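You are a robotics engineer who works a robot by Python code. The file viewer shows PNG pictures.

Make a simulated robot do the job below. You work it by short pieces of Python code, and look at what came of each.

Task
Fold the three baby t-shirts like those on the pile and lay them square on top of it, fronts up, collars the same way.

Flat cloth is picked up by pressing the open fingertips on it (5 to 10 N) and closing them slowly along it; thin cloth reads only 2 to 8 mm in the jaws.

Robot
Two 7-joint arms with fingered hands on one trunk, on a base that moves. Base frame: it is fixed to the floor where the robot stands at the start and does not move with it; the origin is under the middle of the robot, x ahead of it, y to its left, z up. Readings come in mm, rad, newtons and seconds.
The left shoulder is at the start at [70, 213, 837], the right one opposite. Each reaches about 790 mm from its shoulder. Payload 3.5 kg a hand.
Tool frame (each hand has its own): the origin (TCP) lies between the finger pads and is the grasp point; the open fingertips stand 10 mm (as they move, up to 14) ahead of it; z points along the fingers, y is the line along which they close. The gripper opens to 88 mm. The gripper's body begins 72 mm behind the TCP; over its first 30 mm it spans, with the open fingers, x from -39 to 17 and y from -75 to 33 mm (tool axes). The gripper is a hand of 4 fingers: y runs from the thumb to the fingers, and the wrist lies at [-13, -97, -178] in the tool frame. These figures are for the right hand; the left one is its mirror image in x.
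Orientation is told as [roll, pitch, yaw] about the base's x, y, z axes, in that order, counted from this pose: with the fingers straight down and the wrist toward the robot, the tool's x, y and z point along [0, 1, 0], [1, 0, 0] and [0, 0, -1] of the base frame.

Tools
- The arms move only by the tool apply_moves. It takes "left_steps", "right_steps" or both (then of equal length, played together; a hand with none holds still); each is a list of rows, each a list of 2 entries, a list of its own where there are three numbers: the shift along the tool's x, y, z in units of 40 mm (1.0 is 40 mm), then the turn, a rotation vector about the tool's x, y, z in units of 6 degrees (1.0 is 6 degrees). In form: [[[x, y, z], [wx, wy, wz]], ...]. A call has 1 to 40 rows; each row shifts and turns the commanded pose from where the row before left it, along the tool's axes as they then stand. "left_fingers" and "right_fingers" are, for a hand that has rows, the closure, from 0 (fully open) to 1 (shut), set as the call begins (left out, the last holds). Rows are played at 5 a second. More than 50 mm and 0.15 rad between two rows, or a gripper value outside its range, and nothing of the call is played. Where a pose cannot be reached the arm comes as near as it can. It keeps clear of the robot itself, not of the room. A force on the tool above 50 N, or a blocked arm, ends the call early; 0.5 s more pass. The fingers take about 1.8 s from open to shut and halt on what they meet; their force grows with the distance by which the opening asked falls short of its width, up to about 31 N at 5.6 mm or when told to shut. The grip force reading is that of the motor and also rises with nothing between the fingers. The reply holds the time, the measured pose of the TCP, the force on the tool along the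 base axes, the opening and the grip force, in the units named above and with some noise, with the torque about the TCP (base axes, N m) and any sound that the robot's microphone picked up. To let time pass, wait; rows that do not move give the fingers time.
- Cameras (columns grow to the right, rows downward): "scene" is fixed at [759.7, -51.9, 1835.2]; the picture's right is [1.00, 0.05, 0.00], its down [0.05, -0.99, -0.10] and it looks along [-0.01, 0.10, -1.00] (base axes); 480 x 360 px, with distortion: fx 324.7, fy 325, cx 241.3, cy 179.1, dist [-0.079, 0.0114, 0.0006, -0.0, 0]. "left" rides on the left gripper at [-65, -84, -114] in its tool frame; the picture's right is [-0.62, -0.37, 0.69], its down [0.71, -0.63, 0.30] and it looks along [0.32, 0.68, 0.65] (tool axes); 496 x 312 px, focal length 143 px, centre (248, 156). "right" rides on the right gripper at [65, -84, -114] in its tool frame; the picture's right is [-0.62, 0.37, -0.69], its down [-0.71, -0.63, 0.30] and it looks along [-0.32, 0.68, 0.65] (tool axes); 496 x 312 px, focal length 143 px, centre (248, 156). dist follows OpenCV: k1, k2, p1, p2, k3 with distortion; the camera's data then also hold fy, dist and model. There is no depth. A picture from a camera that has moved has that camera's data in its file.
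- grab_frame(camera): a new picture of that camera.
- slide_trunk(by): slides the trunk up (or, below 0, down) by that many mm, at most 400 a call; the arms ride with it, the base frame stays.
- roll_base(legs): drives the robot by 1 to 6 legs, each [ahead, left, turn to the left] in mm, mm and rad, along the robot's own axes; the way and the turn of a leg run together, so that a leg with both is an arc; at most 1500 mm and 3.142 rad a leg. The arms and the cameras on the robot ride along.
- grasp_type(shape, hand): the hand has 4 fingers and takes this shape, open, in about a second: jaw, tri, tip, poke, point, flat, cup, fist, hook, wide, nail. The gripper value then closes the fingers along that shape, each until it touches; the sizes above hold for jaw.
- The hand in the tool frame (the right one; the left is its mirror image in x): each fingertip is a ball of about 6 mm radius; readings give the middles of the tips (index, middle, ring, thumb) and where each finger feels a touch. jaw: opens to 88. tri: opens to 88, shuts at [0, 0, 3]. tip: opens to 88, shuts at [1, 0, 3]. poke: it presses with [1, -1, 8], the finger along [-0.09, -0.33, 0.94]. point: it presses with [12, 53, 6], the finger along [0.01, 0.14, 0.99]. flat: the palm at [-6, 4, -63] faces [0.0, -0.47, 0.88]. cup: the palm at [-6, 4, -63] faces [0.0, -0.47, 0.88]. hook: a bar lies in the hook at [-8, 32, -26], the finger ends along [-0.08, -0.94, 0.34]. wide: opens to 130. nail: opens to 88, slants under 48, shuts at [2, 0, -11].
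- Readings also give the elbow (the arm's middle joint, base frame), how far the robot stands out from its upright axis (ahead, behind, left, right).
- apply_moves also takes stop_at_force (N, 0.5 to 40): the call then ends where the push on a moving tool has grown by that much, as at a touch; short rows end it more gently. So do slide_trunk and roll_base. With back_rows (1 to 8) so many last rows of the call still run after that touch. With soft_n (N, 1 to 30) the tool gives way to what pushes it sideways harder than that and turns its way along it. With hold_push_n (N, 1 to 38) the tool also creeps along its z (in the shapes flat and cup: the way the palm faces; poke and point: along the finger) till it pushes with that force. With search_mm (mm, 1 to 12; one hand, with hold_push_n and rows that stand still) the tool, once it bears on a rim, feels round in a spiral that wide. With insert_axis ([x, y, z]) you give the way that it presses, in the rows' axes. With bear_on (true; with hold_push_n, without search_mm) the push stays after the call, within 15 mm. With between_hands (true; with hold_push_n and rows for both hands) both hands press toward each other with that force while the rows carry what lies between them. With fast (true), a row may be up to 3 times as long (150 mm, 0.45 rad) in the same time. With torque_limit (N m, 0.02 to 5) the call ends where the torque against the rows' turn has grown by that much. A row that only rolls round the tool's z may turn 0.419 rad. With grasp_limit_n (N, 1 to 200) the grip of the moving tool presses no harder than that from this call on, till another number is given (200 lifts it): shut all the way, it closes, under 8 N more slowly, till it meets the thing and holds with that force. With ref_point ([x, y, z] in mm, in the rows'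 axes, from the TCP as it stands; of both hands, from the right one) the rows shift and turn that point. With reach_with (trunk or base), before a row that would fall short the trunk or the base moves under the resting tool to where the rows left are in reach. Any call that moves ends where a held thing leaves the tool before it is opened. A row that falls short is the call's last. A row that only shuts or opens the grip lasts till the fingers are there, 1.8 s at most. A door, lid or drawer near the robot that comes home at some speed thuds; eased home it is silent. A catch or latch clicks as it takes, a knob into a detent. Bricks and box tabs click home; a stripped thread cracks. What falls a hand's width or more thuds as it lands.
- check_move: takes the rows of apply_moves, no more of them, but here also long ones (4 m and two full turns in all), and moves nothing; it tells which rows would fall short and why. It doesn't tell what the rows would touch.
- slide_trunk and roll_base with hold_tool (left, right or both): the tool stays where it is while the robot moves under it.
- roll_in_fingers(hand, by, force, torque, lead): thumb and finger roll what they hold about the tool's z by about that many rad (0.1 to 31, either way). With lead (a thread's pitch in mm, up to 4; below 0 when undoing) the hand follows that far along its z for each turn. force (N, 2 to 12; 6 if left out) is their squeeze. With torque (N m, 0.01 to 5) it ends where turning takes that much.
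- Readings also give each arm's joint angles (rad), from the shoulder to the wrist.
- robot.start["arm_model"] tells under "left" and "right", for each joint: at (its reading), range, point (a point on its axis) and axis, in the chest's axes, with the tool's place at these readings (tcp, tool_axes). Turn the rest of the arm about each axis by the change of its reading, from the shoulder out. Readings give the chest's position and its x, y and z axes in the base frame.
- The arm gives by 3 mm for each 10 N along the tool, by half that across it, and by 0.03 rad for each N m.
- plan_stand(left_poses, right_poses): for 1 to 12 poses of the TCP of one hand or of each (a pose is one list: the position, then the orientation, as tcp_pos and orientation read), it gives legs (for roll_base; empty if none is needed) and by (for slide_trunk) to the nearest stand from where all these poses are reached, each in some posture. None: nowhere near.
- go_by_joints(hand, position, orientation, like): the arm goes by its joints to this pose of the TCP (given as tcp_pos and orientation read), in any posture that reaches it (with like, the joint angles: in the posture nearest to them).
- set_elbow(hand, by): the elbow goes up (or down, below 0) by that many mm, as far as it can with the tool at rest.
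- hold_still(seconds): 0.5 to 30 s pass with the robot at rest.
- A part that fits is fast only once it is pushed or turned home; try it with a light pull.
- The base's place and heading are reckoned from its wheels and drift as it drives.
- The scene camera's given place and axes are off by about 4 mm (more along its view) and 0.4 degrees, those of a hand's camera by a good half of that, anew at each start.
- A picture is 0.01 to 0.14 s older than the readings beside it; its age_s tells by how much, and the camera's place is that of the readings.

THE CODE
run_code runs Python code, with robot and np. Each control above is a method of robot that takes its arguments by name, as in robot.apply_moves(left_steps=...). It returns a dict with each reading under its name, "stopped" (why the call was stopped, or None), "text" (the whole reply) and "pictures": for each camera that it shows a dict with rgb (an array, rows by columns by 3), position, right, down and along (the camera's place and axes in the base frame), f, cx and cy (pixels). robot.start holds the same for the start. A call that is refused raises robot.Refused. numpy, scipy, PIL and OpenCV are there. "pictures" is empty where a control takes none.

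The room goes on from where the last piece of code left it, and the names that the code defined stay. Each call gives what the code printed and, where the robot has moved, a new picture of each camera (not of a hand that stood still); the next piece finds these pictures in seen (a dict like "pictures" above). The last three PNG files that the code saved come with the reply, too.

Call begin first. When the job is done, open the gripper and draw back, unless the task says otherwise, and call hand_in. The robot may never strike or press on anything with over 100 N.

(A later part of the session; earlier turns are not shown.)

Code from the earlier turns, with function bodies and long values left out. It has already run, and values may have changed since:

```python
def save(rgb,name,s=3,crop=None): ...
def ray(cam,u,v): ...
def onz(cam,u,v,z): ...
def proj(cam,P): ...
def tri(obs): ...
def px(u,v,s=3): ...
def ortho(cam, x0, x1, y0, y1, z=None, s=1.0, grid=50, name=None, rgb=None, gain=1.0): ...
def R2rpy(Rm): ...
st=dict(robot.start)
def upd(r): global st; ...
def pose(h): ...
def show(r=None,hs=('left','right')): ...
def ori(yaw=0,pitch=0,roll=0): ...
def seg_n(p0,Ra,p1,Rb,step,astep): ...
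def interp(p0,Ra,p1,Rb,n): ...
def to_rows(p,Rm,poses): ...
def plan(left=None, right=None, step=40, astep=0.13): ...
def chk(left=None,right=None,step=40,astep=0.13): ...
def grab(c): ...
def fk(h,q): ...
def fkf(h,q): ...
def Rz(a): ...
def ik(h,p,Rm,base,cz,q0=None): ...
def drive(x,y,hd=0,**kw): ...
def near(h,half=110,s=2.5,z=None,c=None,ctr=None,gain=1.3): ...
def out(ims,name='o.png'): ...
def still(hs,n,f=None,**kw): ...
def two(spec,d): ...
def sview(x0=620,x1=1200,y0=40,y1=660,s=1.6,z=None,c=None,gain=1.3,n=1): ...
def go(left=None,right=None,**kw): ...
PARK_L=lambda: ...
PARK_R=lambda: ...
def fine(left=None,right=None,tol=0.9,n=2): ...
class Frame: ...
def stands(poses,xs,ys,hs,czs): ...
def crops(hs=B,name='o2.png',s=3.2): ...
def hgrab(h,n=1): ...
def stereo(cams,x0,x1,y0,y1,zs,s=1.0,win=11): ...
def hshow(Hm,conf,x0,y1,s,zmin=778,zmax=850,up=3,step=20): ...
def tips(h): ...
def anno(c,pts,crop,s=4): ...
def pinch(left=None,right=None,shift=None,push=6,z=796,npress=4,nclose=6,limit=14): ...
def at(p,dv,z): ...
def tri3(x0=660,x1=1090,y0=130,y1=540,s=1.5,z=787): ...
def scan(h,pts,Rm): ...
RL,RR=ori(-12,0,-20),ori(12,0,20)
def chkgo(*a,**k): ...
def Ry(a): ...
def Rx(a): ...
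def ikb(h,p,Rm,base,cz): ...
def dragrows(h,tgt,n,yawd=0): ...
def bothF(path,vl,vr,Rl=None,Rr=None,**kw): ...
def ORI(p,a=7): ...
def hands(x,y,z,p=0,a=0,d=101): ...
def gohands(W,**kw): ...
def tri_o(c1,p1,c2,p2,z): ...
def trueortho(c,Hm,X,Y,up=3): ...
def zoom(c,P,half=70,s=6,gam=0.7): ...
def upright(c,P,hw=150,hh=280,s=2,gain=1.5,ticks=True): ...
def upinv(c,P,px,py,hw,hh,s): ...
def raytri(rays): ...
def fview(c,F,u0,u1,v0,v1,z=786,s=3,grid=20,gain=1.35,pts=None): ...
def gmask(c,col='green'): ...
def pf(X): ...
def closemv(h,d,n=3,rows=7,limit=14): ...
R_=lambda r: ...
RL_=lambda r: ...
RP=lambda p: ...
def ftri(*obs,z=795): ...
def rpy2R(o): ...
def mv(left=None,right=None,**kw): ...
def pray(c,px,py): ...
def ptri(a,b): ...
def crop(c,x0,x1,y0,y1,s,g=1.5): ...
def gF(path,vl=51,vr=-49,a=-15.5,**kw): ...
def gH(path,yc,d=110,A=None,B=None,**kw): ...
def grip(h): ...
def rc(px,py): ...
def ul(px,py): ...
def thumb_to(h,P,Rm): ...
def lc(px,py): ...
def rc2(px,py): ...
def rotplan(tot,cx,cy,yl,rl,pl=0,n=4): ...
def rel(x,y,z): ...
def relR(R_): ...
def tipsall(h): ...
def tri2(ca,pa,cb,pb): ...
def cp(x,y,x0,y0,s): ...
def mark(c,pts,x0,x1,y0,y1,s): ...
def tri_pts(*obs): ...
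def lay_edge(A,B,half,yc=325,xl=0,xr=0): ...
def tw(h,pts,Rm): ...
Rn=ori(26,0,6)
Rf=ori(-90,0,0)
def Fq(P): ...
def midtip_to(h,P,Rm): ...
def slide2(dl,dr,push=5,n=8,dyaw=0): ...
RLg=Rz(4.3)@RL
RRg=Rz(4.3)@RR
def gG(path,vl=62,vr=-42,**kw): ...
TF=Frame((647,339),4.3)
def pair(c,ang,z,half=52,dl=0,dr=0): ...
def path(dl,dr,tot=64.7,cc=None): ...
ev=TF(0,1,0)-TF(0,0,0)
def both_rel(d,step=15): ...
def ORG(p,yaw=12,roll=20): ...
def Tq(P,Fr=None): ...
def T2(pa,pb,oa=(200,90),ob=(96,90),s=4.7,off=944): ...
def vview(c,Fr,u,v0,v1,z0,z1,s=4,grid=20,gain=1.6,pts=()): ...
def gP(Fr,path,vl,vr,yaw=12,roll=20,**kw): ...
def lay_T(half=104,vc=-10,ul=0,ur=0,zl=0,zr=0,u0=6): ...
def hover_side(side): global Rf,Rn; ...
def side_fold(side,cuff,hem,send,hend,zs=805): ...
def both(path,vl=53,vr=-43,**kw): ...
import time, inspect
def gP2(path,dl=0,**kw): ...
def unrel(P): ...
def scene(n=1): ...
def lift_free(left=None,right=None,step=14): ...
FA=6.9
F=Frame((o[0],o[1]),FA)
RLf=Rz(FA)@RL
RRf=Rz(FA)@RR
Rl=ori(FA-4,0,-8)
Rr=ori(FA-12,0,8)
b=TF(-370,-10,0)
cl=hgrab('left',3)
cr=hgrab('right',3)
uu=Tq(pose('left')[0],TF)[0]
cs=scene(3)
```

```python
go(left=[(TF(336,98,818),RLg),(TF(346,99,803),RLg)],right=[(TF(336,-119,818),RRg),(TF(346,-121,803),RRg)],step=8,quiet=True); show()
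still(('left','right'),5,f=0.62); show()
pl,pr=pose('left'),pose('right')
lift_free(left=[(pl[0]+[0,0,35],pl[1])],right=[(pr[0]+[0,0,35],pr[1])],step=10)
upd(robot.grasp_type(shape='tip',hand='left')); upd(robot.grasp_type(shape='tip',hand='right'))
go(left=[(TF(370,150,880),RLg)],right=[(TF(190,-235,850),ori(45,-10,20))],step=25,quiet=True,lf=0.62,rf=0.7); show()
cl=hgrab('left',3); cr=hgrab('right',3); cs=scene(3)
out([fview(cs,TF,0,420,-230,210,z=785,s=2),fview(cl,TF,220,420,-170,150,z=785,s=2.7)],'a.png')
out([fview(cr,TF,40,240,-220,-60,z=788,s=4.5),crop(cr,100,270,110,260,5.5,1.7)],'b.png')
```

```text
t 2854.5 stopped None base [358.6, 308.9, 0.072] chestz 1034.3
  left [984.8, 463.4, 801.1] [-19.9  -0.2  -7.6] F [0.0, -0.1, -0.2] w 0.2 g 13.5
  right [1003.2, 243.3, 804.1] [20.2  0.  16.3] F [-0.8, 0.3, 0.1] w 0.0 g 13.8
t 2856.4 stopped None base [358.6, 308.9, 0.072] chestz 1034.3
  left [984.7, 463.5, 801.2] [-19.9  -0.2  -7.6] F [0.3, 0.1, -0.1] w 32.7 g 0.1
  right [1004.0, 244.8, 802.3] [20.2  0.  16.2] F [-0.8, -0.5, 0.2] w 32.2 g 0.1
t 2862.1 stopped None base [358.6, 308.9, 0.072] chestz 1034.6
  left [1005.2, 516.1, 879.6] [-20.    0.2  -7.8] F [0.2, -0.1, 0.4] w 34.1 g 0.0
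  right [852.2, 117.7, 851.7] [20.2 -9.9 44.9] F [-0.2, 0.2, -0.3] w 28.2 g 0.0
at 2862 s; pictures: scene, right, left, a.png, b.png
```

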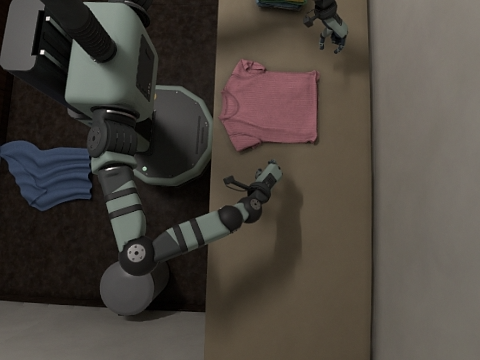

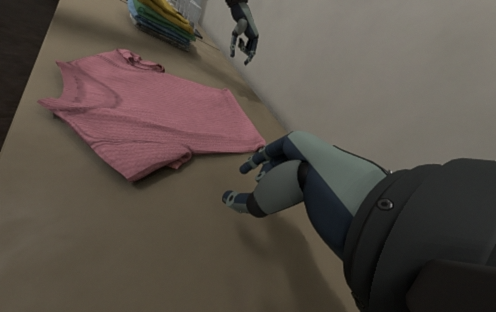

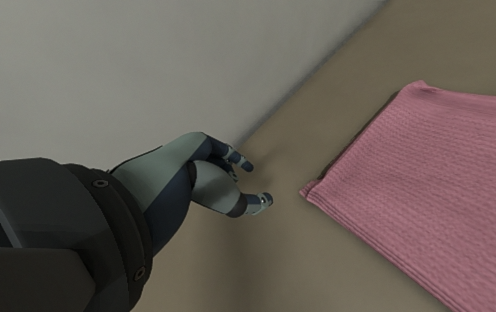

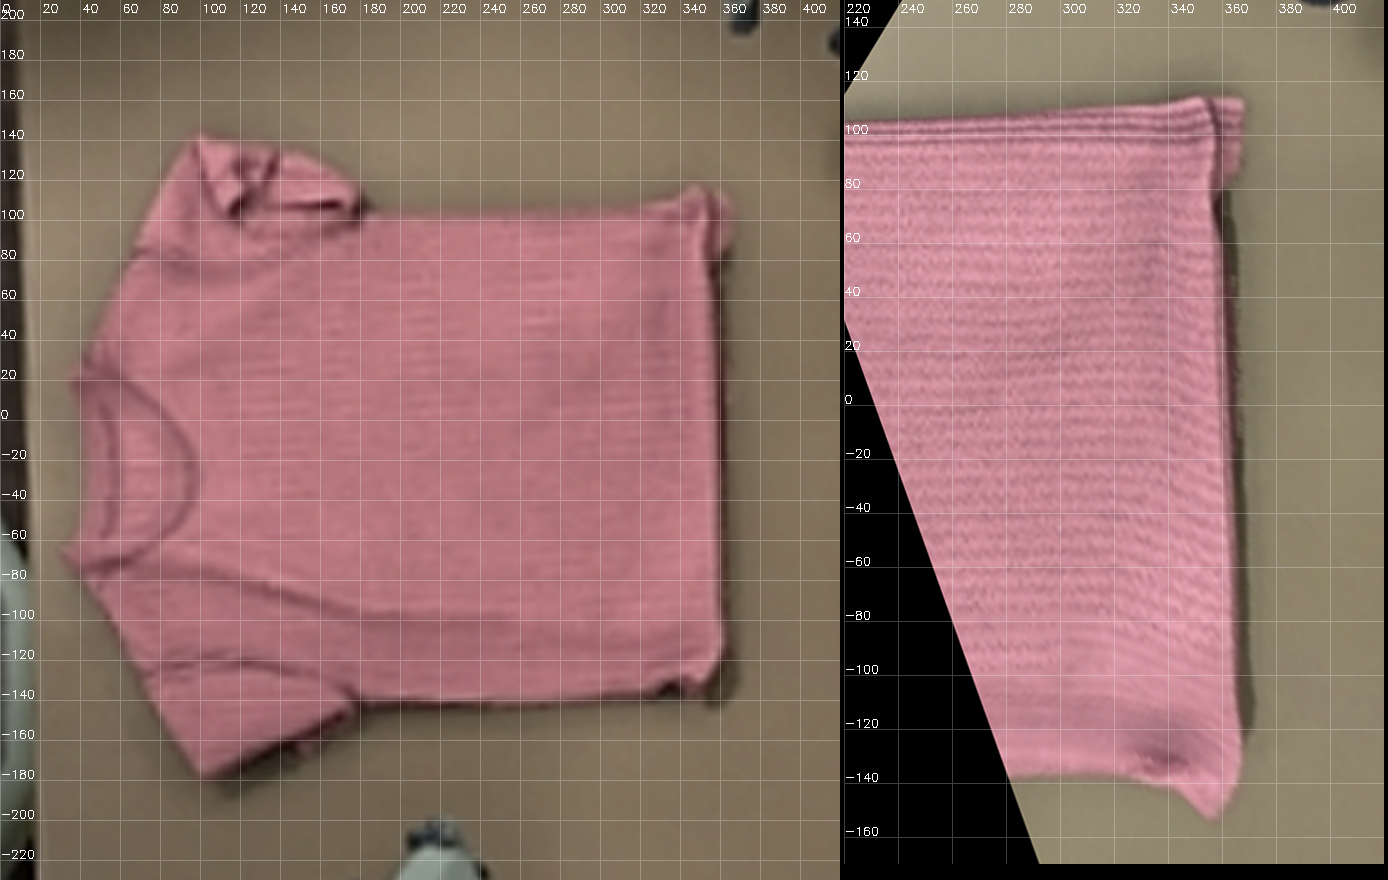

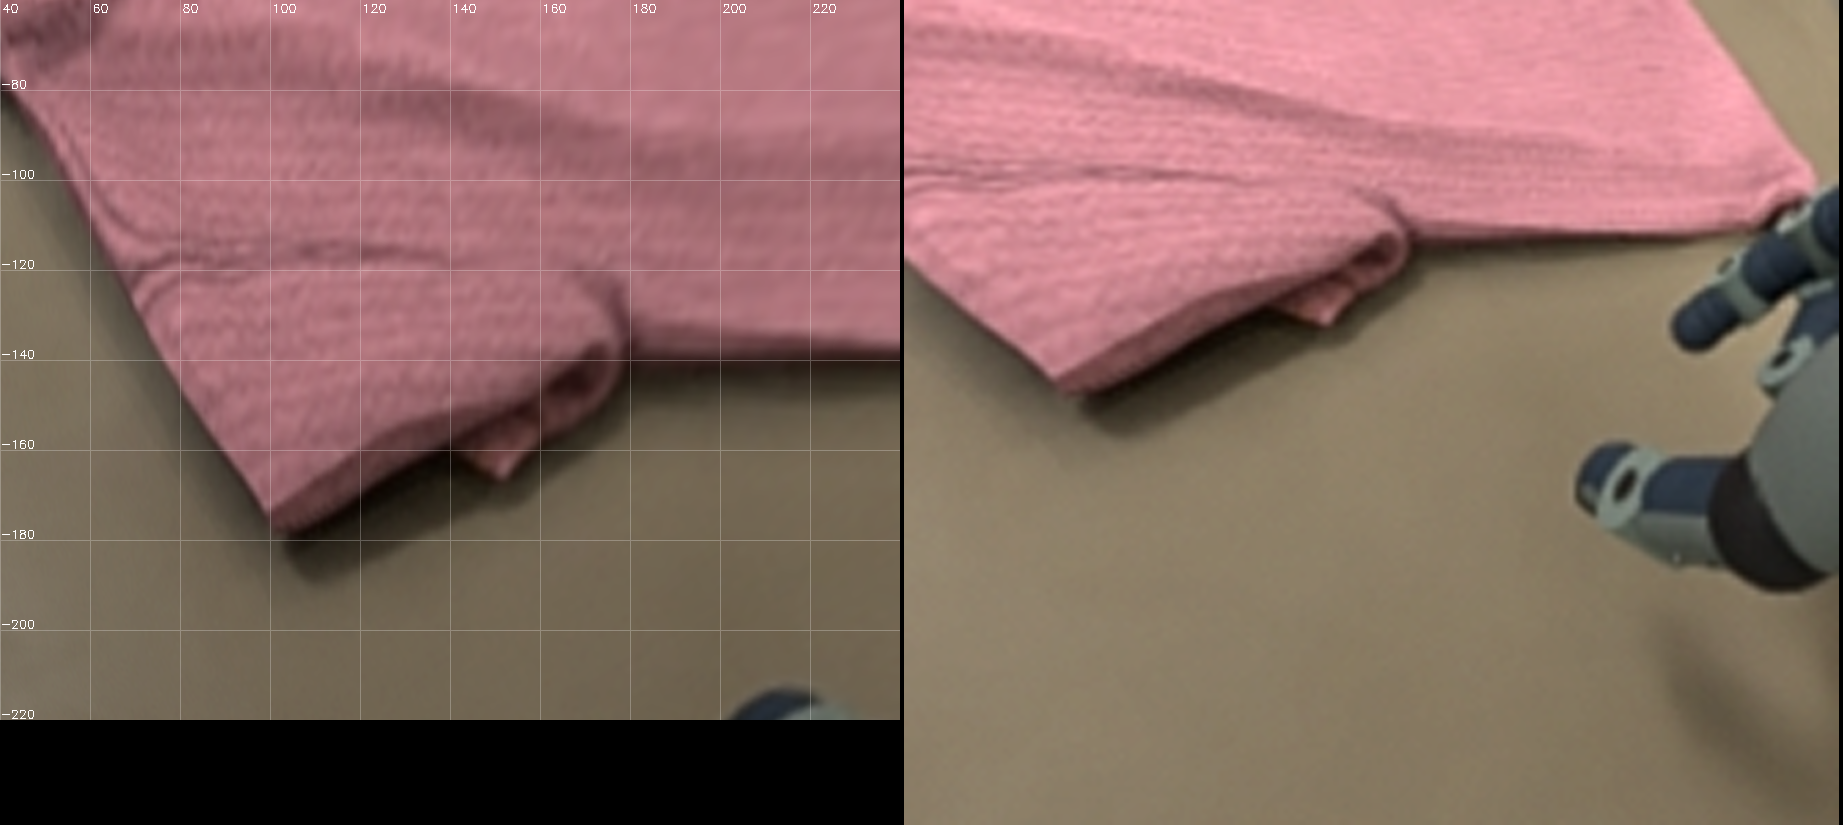

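```python
Ra=ori(4-20,-20,-20); Rb=ori(4+20,0,25)
go(left=[(TF(250,110,880),RLg)]+tw('left',[TF(128,84,830),TF(128,84,799)],Ra),right=[(TF(170,-120,880),Rb),(TF(150,-20,830),Rb),(TF(150,-20,799),Rb)],step=25,quiet=True,rf=0.92)
go(left=tw('left',[TF(128,85,791.5)],Ra),right=[(TF(150,-20,790),Rb)],step=5,quiet=True); show()
go(left=tw('left',[TF(131,120,792),TF(136,185,791)],Ra),step=7,quiet=True)
pl,pr=pose('left'),pose('right')
lift_free(left=[(pl[0]+[0,0,35],pl[1])],right=[(pr[0]+[0,0,40],pr[1])],step=12)
Ra=ori(4-20,0,-25); Rb=ori(4+50,-22,15)
still(('left','right'),3,f={'left':0.92,'right':0.55})
go(left=[(TF(140,60,850),Ra),(TF(135,-75,830),Ra)],right=[(TF(165,-140,850),Rb)]+tw('right',[TF(154,-163,815)],Rb),step=25,quiet=True)
go(left=[(TF(135,-75,800),Ra),(TF(135,-75,790.5),Ra)],right=tw('right',[TF(154,-163,798),TF(154,-163,786)],Rb),step=6,quiet=True); show()
cr0=hgrab('right',2)
go(right=tw('right',[TF(168,-176,786),TF(183,-184,786)],Rb),step=5,quiet=True); show()
pr=pose('right')
lift_free(right=[(pr[0]+[0,0,25],pr[1])],step=10)
go(right=[(TF(205,-235,850),ori(45,-10,20))],step=25,quiet=True)
cr=hgrab('right',3); cs=scene(3)
out([fview(cr0,TF,40,240,-220,-60,z=788,s=4.5),fview(cr,TF,40,240,-220,-60,z=788,s=4.5)],'b.png')
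out([fview(cs,TF,0,420,-230,210,z=785,s=2)],'a.png')
```

```text
t 2866.5 stopped None base [358.6, 308.9, 0.072] chestz 1034.2
  left [789.4, 426.1, 800.9] [-19.9 -19.9 -16. ] F [0.4, 0.9, 0.4] w 34.1 g 0.0
  right [798.7, 329.6, 790.5] [25.3  0.1 23.8] F [0.5, 0.1, 0.8] w 7.4 g 0.0
t 2878.7 stopped None base [358.6, 308.8, 0.072] chestz 1035.0
  left [789.4, 274.9, 790.2] [-25.2  -0.2 -16.2] F [0.2, -0.1, 2.6] w 7.0 g 0.0
  right [826.6, 204.7, 800.6] [ 15.1 -22.2  53.7] F [-0.4, -0.4, 3.4] w 38.6 g 0.0
t 2880.9 stopped None base [358.5, 308.9, 0.072] chestz 1035.0
  left [788.9, 276.9, 791.1] [-25.1  -0.1 -16.2] F [-0.2, 0.0, -0.2] w 9.3 g 13.6
  right [857.2, 187.9, 799.9] [ 15.  -21.8  54. ] F [-0.9, 1.1, 6.8] w 39.8 g 0.1
at 2883 s; pictures: scene, right, left, b.png, a.png
```

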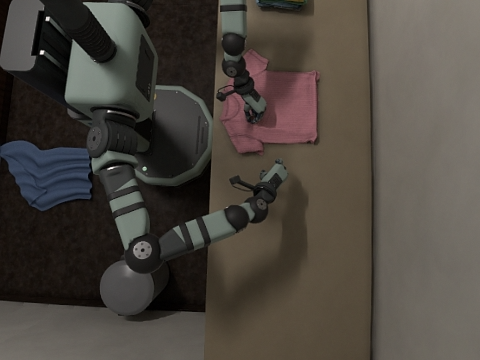

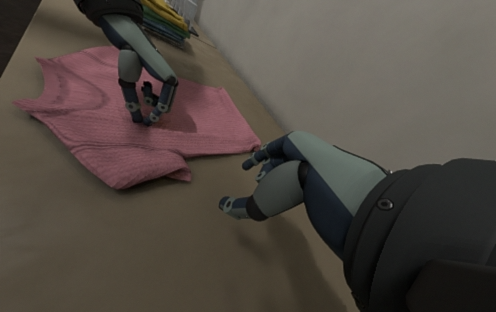

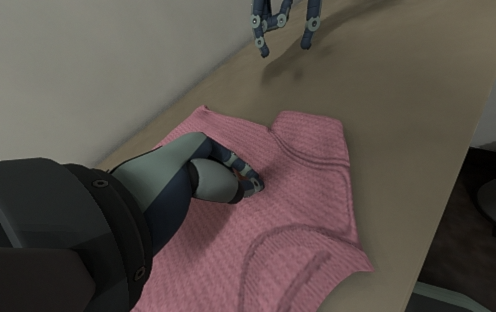

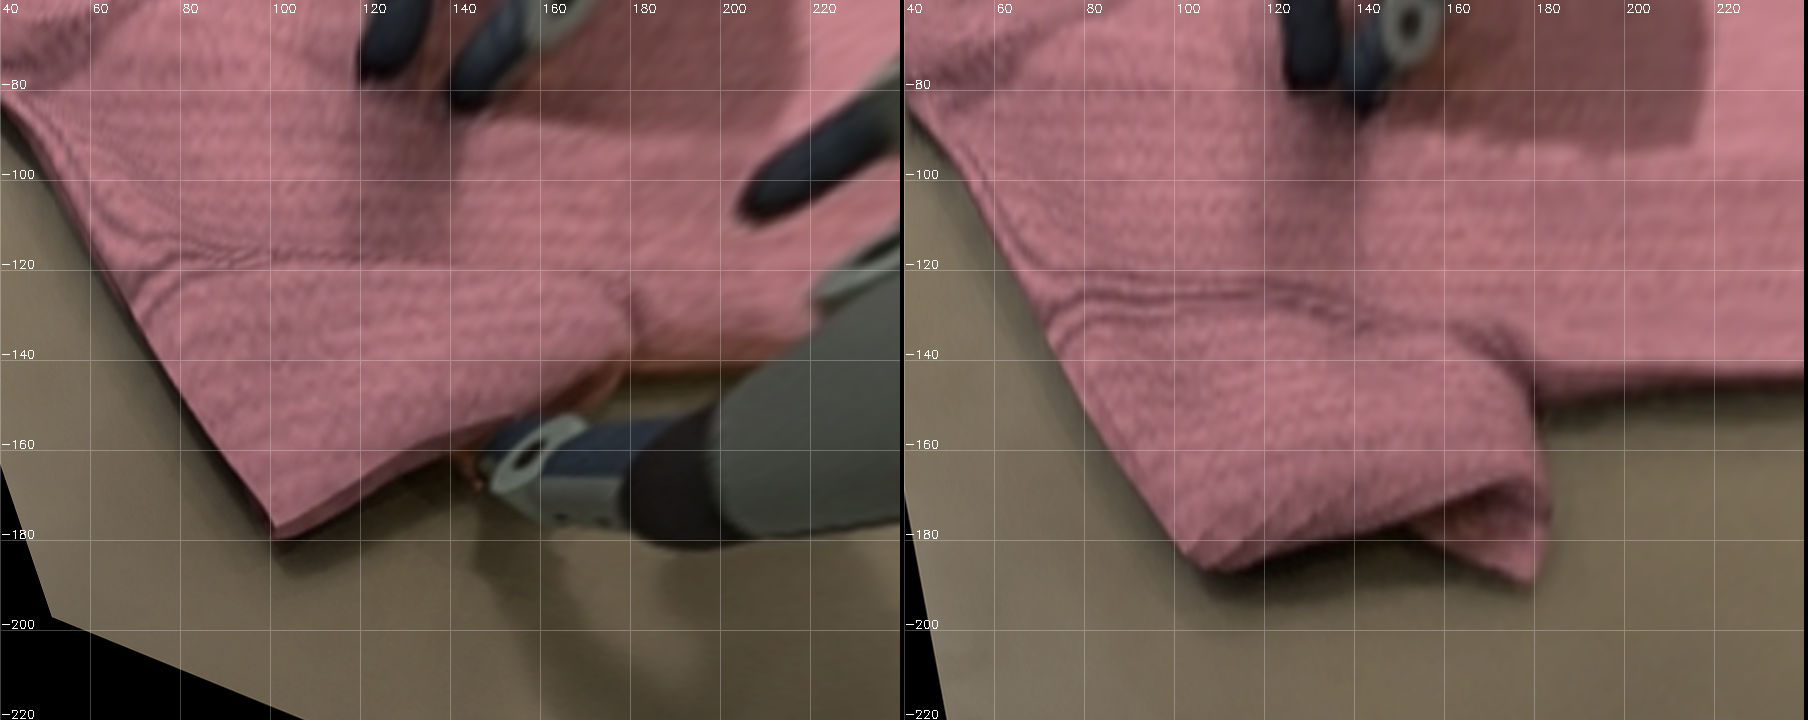

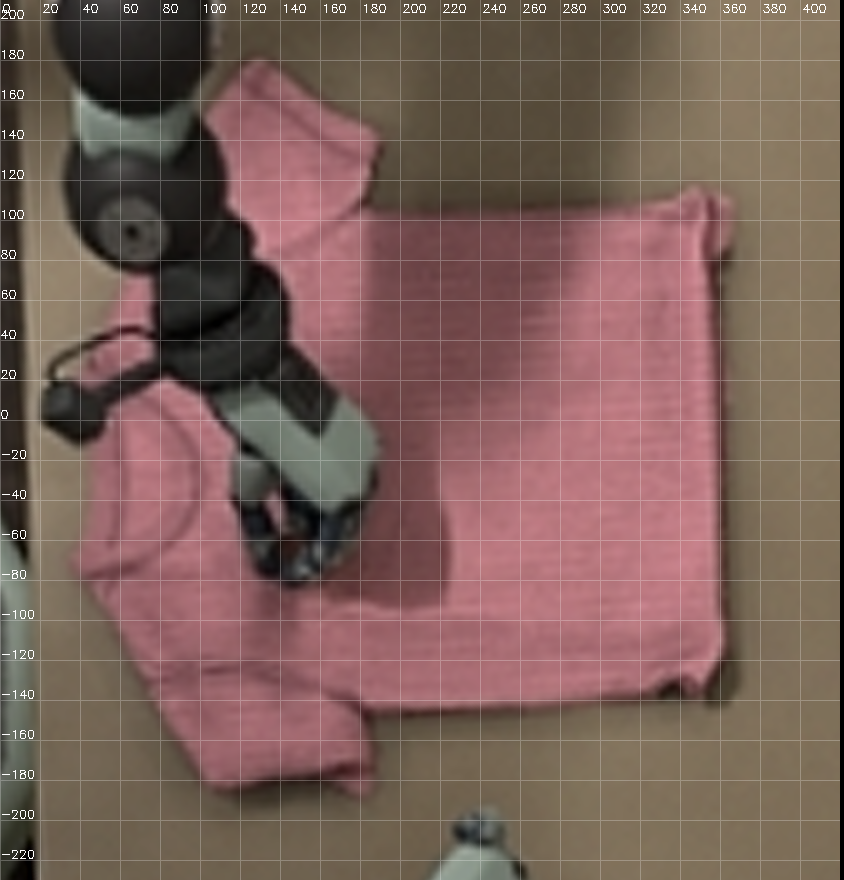

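```python
Rb=ori(4+70,-25,10)
go(right=tw('right',[TF(157,-186,815)],Rb),step=25,quiet=True)
go(right=tw('right',[TF(157,-184,797),TF(158,-180,786)],Rb),step=6,quiet=True); show(hs=('right',))
go(right=tw('right',[TF(156,-207,786.5)],Rb),step=5,quiet=True); show(hs=('right',))
pr=pose('right')
lift_free(right=[(pr[0]-ev*6+[0,0,25],pr[1])],step=10)
go(right=[(TF(195,-250,850),ori(45,-10,20))],step=25,quiet=True)
cr=hgrab('right',3)
out([fview(cr,TF,40,240,-240,-80,z=788,s=4.5),crop(cr,90,260,110,260,5.5,1.7)],'b.png')
```

```text
t 2886.0 stopped None base [358.6, 308.8, 0.072] chestz 1034.7
  right [825.4, 193.9, 800.6] [  9.8 -25.   74. ] F [-0.6, -1.5, 2.8] w 40.5 g 0.0
t 2887.6 stopped None base [358.6, 308.9, 0.072] chestz 1034.6
  right [824.3, 167.7, 800.7] [ 10.  -24.9  74. ] F [-0.3, 1.7, 3.2] w 39.7 g 0.0
at 2890 s; pictures: scene, right, b.png
```

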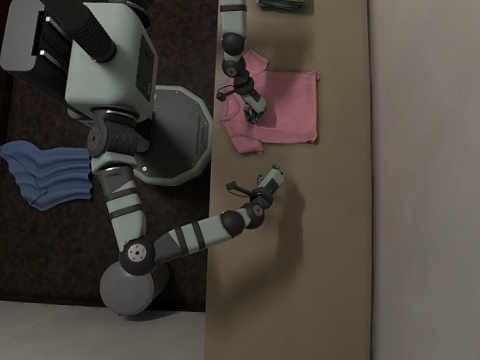

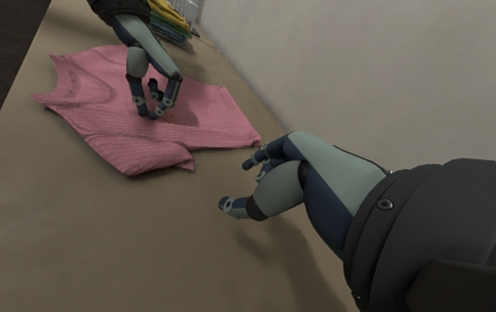

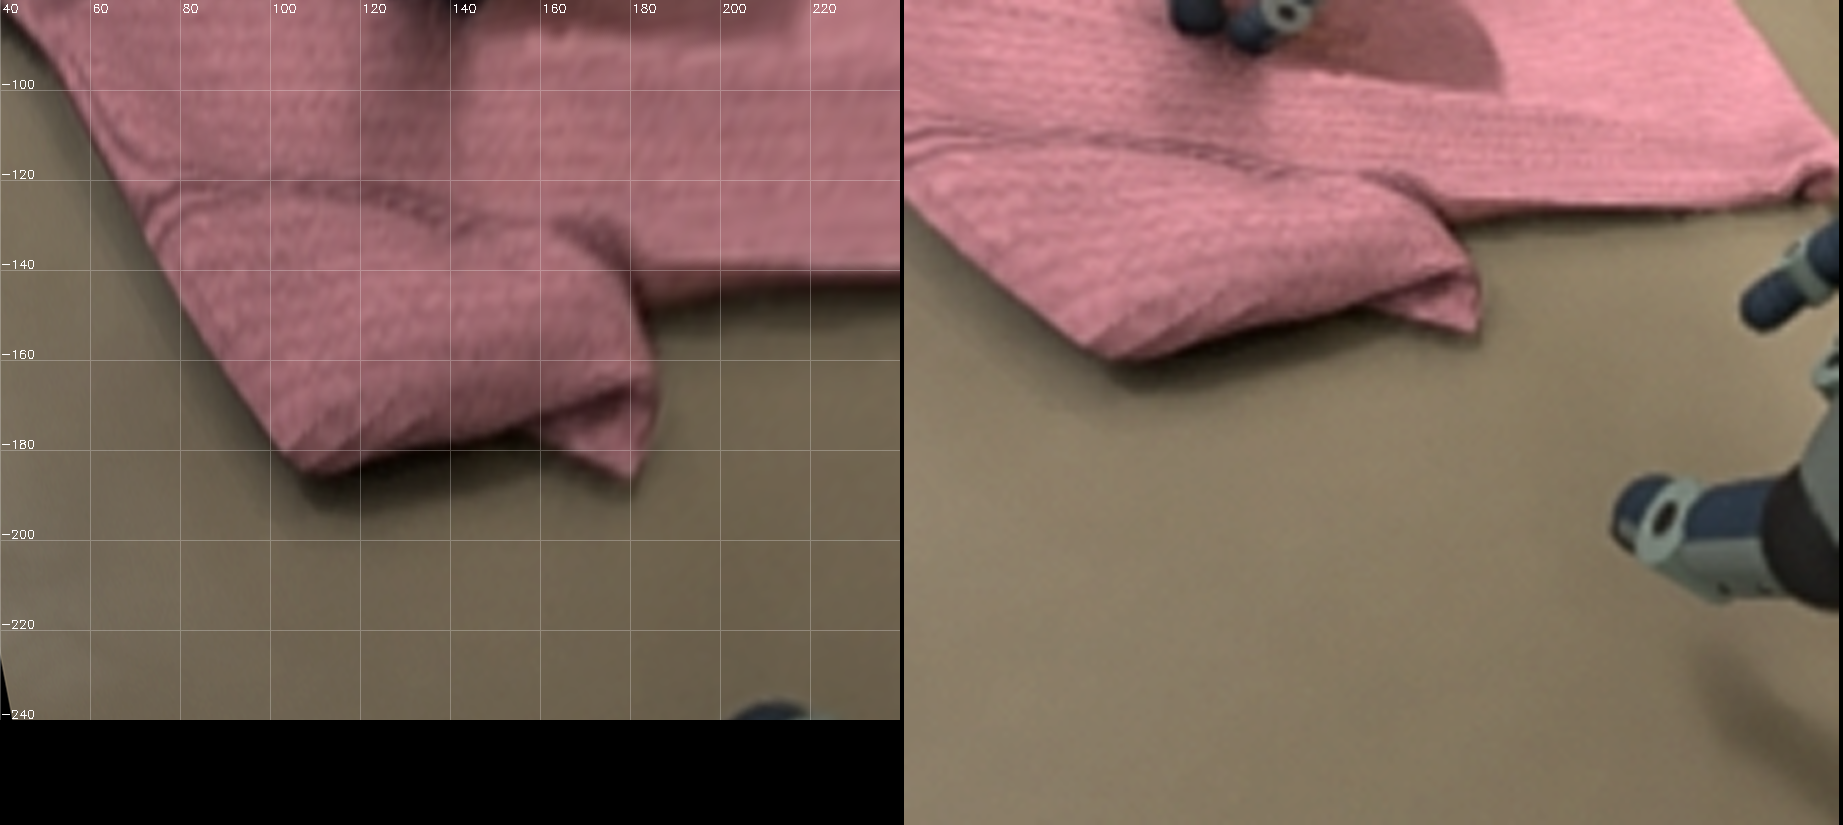

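```python
Rr=ori(4+85,0,8)
go(right=[(TF(172,-165,835),Rr)],step=25,quiet=True,rf=0.8); still(('right',),2)
pinch(right=(TF(172,-165,0),Rr),push=6.5,z=795,limit=12)
go(right=[(TF(174,-166,815),Rr),(TF(172,-160,840),ori(4+85,-15,8)),(TF(170,-148,858),ori(4+85,-30,8))],step=8,quiet=True); still(('right',),3); show(); print(st['right_fingertips'][::3])
cr=hgrab('right',3); cs=scene(2)
out([crop(cr,100,310,100,280,4.5,1.7),fview(cs,TF,20,260,-240,0,z=810,s=3.4)],'b.png')
```

```text
t 2895.1 stopped None base [358.6, 308.8, 0.072] chestz 1035.9
  right [828.4, 189.2, 789.8] [ 7.9  0.3 88.6] F [1.1, -0.5, 7.3] w 19.5 g 0.1
t 2896.8 stopped None base [358.6, 308.9, 0.072] chestz 1035.8
  right [828.5, 189.5, 791.8] [ 8.   0.3 88.8] F [-0.3, 0.4, 6.7] w 0.0 g 11.7
[[[1.3, 6.3, 4.6], [-0.3, -5.4, 4.6]]]
t 2900.1 stopped None base [358.6, 308.9, 0.072] chestz 1036.8
  left [789.7, 275.4, 791.2] [-25.2  -0.2 -16.2] F [1.1, -0.6, 2.4] w 5.4 g 1.0
  right [826.3, 202.5, 854.1] [  8.2 -29.9  89.1] F [-0.8, 0.7, -0.8] w 0.0 g 12.5
[[1.3, 6.3, 4.6], [-0.3, -5.4, 4.6]]
at 2900 s; pictures: scene, right, b.png
```

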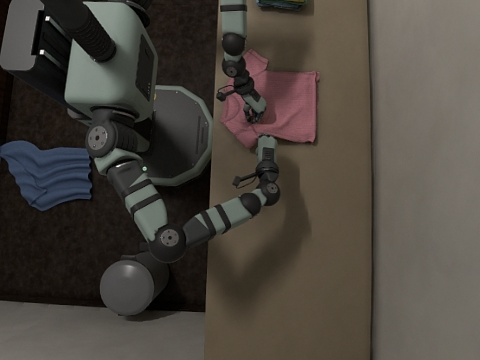

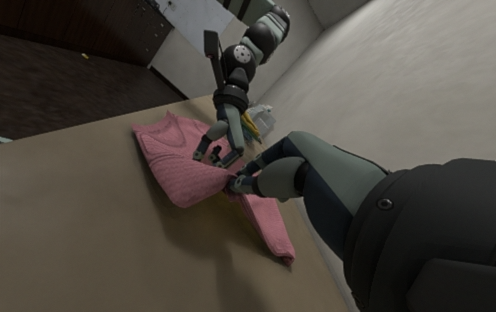

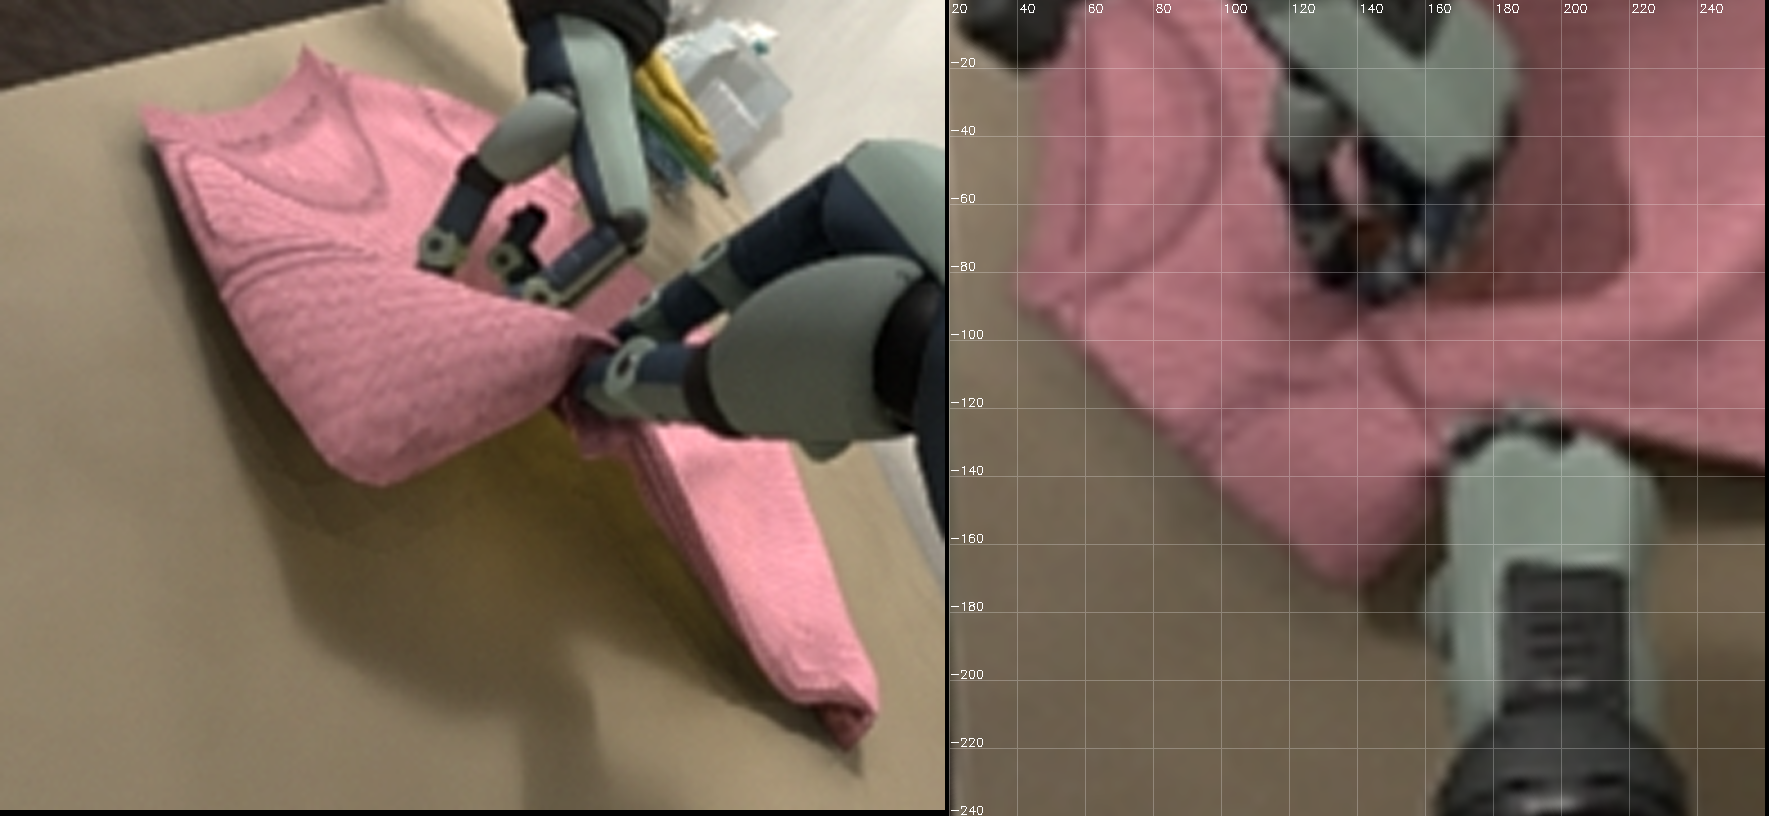

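```python
go(right=[(TF(169,-160,838),ori(4+85,-15,8)),(TF(166,-168,815),Rr),(TF(165,-170,800),Rr)],step=8,quiet=True)
still(('right',),4,f=0.68)
pl,pr=pose('left'),pose('right')
try: go(left=[(pl[0]+[0,0,6],pl[1])],step=3,quiet=True,lf=0.78)
except RuntimeError as e: print(e)
lift_free(left=[(pl[0]+[0,0,45],pl[1])],right=[(pr[0]+[0,0,40],pr[1])],step=10)
go(left=[(TF(200,60,900),RLg),(TF(390,170,890),RLg)],right=[(TF(185,-220,860),ori(60,-5,15)),(TF(195,-250,860),ori(45,-10,20))],step=25,quiet=True); show()
cl=hgrab('left',3); cr=hgrab('right',3); cs=scene(3)
out([fview(cs,TF,0,420,-230,210,z=785,s=2),fview(cr,TF,20,240,-240,-20,z=788,s=4)],'a.png'); print(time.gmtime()[3:6])
```

```text
t 2909.9 stopped None base [358.6, 308.9, 0.072] chestz 1035.9
  left [1022.0, 537.6, 889.7] [-20.   -0.2  -7.8] F [-0.6, -0.1, 0.1] w 18.9 g 0.0
  right [860.6, 105.0, 860.3] [19.8 -9.8 45.4] F [-0.3, -0.4, 0.6] w 29.4 g 0.0
(12, 16, 59)
at 2910 s; pictures: scene, right, left, a.png
```

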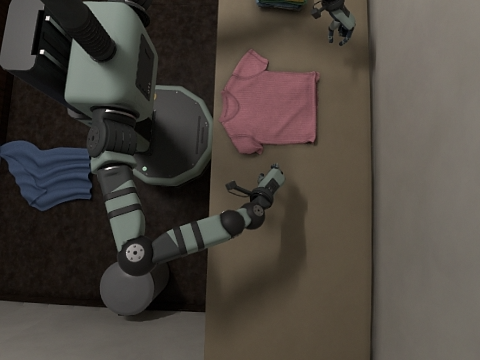

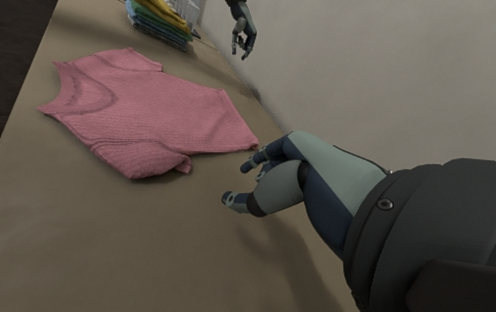

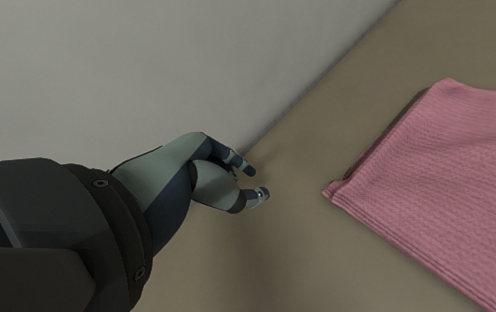

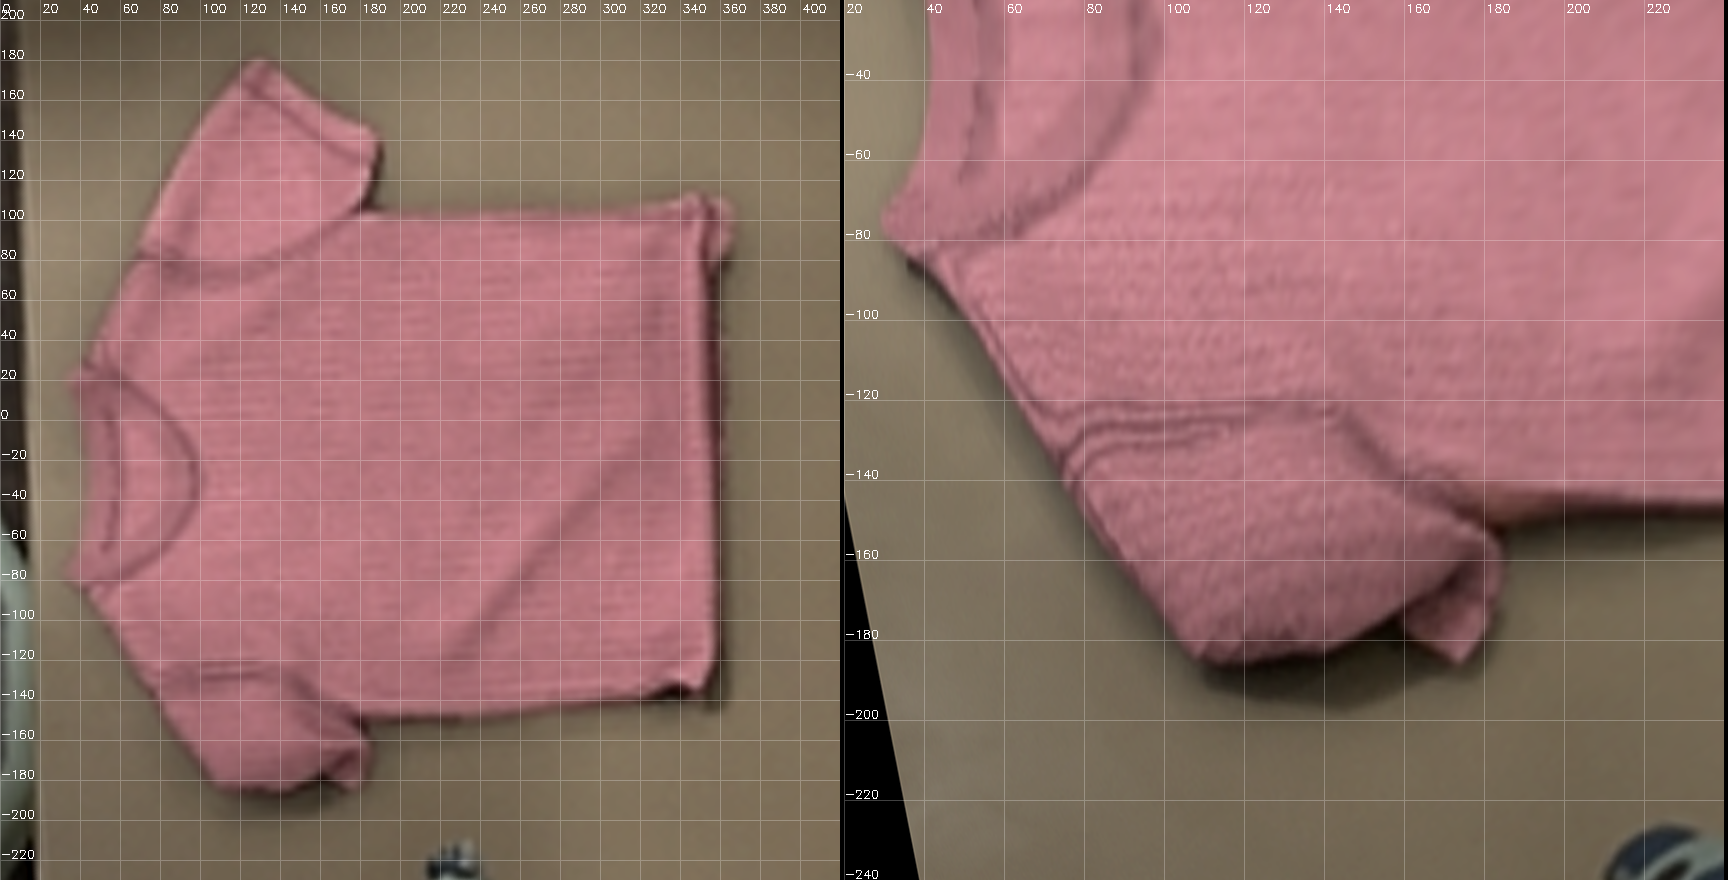

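```python
FA=6.9; o=TF(17,-29.3,0); F=Frame((o[0],o[1]),FA)
RLf=Rz(FA)@RL; RRf=Rz(FA)@RR; fv=F(0,1,0)-F(0,0,0); fu=F(1,0,0)-F(0,0,0)
go(left=[(TF(190,190,930),ori(-10,0,-15))],right=[(TF(220,-150,930),ori(25,0,15))],step=30,quiet=True)
hover_side('left')
```

```text
base [371.7, 319.1, 0.299] None
t 2917.4 stopped None base [371.7, 319.2, 0.299] chestz 1036.1
  left [770.7, 500.0, 838.2] [ -5.7  -0.1 -21. ] F [0.5, 0.4, -0.4] w 32.5 g 0.0
  right [994.9, 453.2, 841.0] [ 0.1  0.3 94.8] F [0.6, -0.4, -0.1] w 22.8 g 0.0
at 2917 s; pictures: scene, right, left, a.png
```

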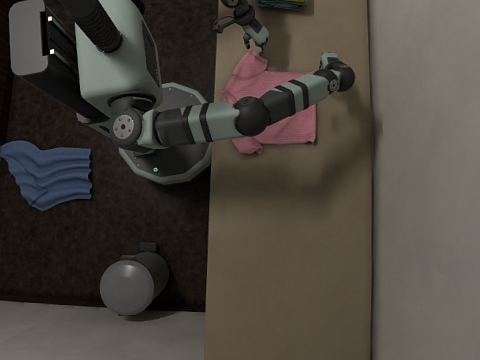

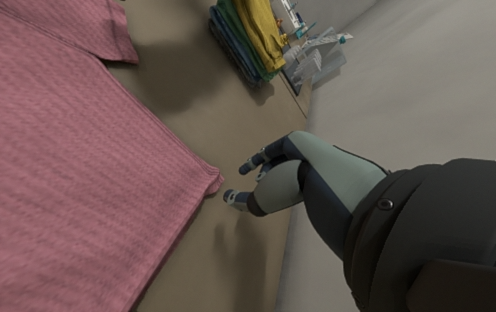

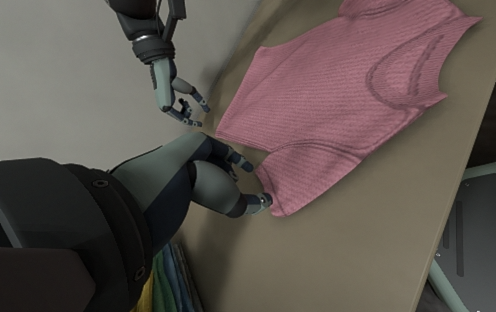

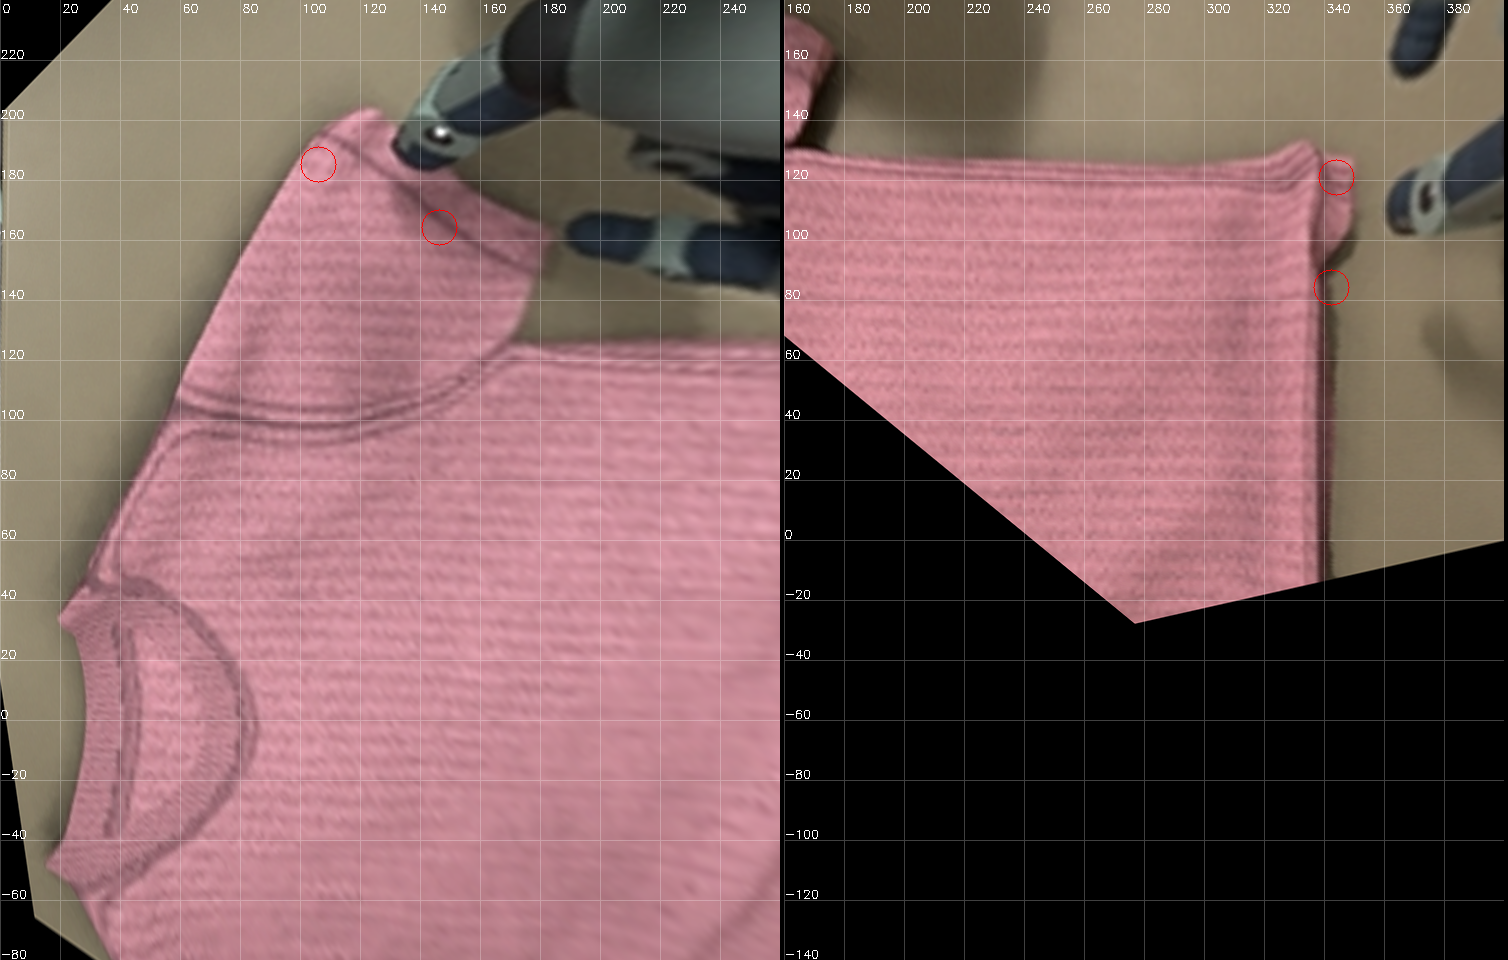

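```python
still(('right',),2,f=0.75)
go(left=[(F(129,172,830),Rn)],right=[(F(322,102,830),Rf)],step=20,quiet=True)
pinch(left=(F(129,172,0),Rn),right=(F(322,102,0),Rf),push=7,z=794,limit=12)
sl=[(158,815,28),(133,845,24),(77,875,20),(42,848,16),(16,818,12),(10,808,12)]
hm=[(101,799,0),(98,808,-4),(86,822,-14),(72,820,-24),(62,812,-30),(58,806,-30)]
go(left=[(F(127,v,z),ori(FA-y,0,-6)) for v,z,y in sl],right=[(F(324,v,z),ori(FA+88,p,0)) for v,z,p in hm],step=12,quiet=True)
show(); print([st[h+'_fingertips'][::3] for h in ('left','right')])
cl=hgrab('left',2); cr=hgrab('right',2); cs=scene(2)
out([fview(cl,F,0,400,-140,140,z=788,s=2.4),fview(cr,F,0,400,-140,140,z=786,s=2.4)],'a.png')
out([fview(cs,F,-20,400,-160,140,z=787,s=2.4)],'b.png')
```

```text
t 2921.5 stopped None base [371.7, 319.2, 0.299] chestz 1036.5
  left [774.0, 496.8, 791.2] [ -5.9  -0.1 -20.9] F [-0.2, 1.5, 6.6] w 33.4 g 0.1
  right [973.5, 452.0, 792.2] [-0.2 -0.2 95. ] F [-2.0, -0.2, 7.1] w 22.3 g 0.1
t 2923.3 stopped None base [371.7, 319.1, 0.299] chestz 1036.4
  left [773.1, 495.3, 791.9] [ -6.   -0.2 -21.1] F [0.1, -0.3, 7.4] w 0.1 g 5.9
  right [974.1, 450.9, 790.3] [-0.2  0.1 94.9] F [-1.5, -0.4, 5.9] w 0.0 g 11.9
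[[[-0.7, 2.9, 3.6], [-0.1, -11.5, 3.1]], [[2.7, 3.2, 2.5], [-0.2, -8.4, 2.5]]]
t 2928.9 stopped None base [371.7, 319.2, 0.299] chestz 1036.5
  left [791.0, 337.7, 804.8] [-6.1  0.2 -5.3] F [0.5, -0.2, -0.3] w 0.1 g 12.2
  right [981.8, 408.6, 801.2] [  0.6 -30.1  94.7] F [-0.8, -0.8, -0.3] w 0.0 g 11.6
[[[-0.8, 3.2, 3.5], [0.2, -9.7, 2.7]], [[1.3, 2.5, 3.3], [-1.7, -8.4, 2.8]]]
at 2929 s; pictures: scene, right, left, a.png, b.png
```

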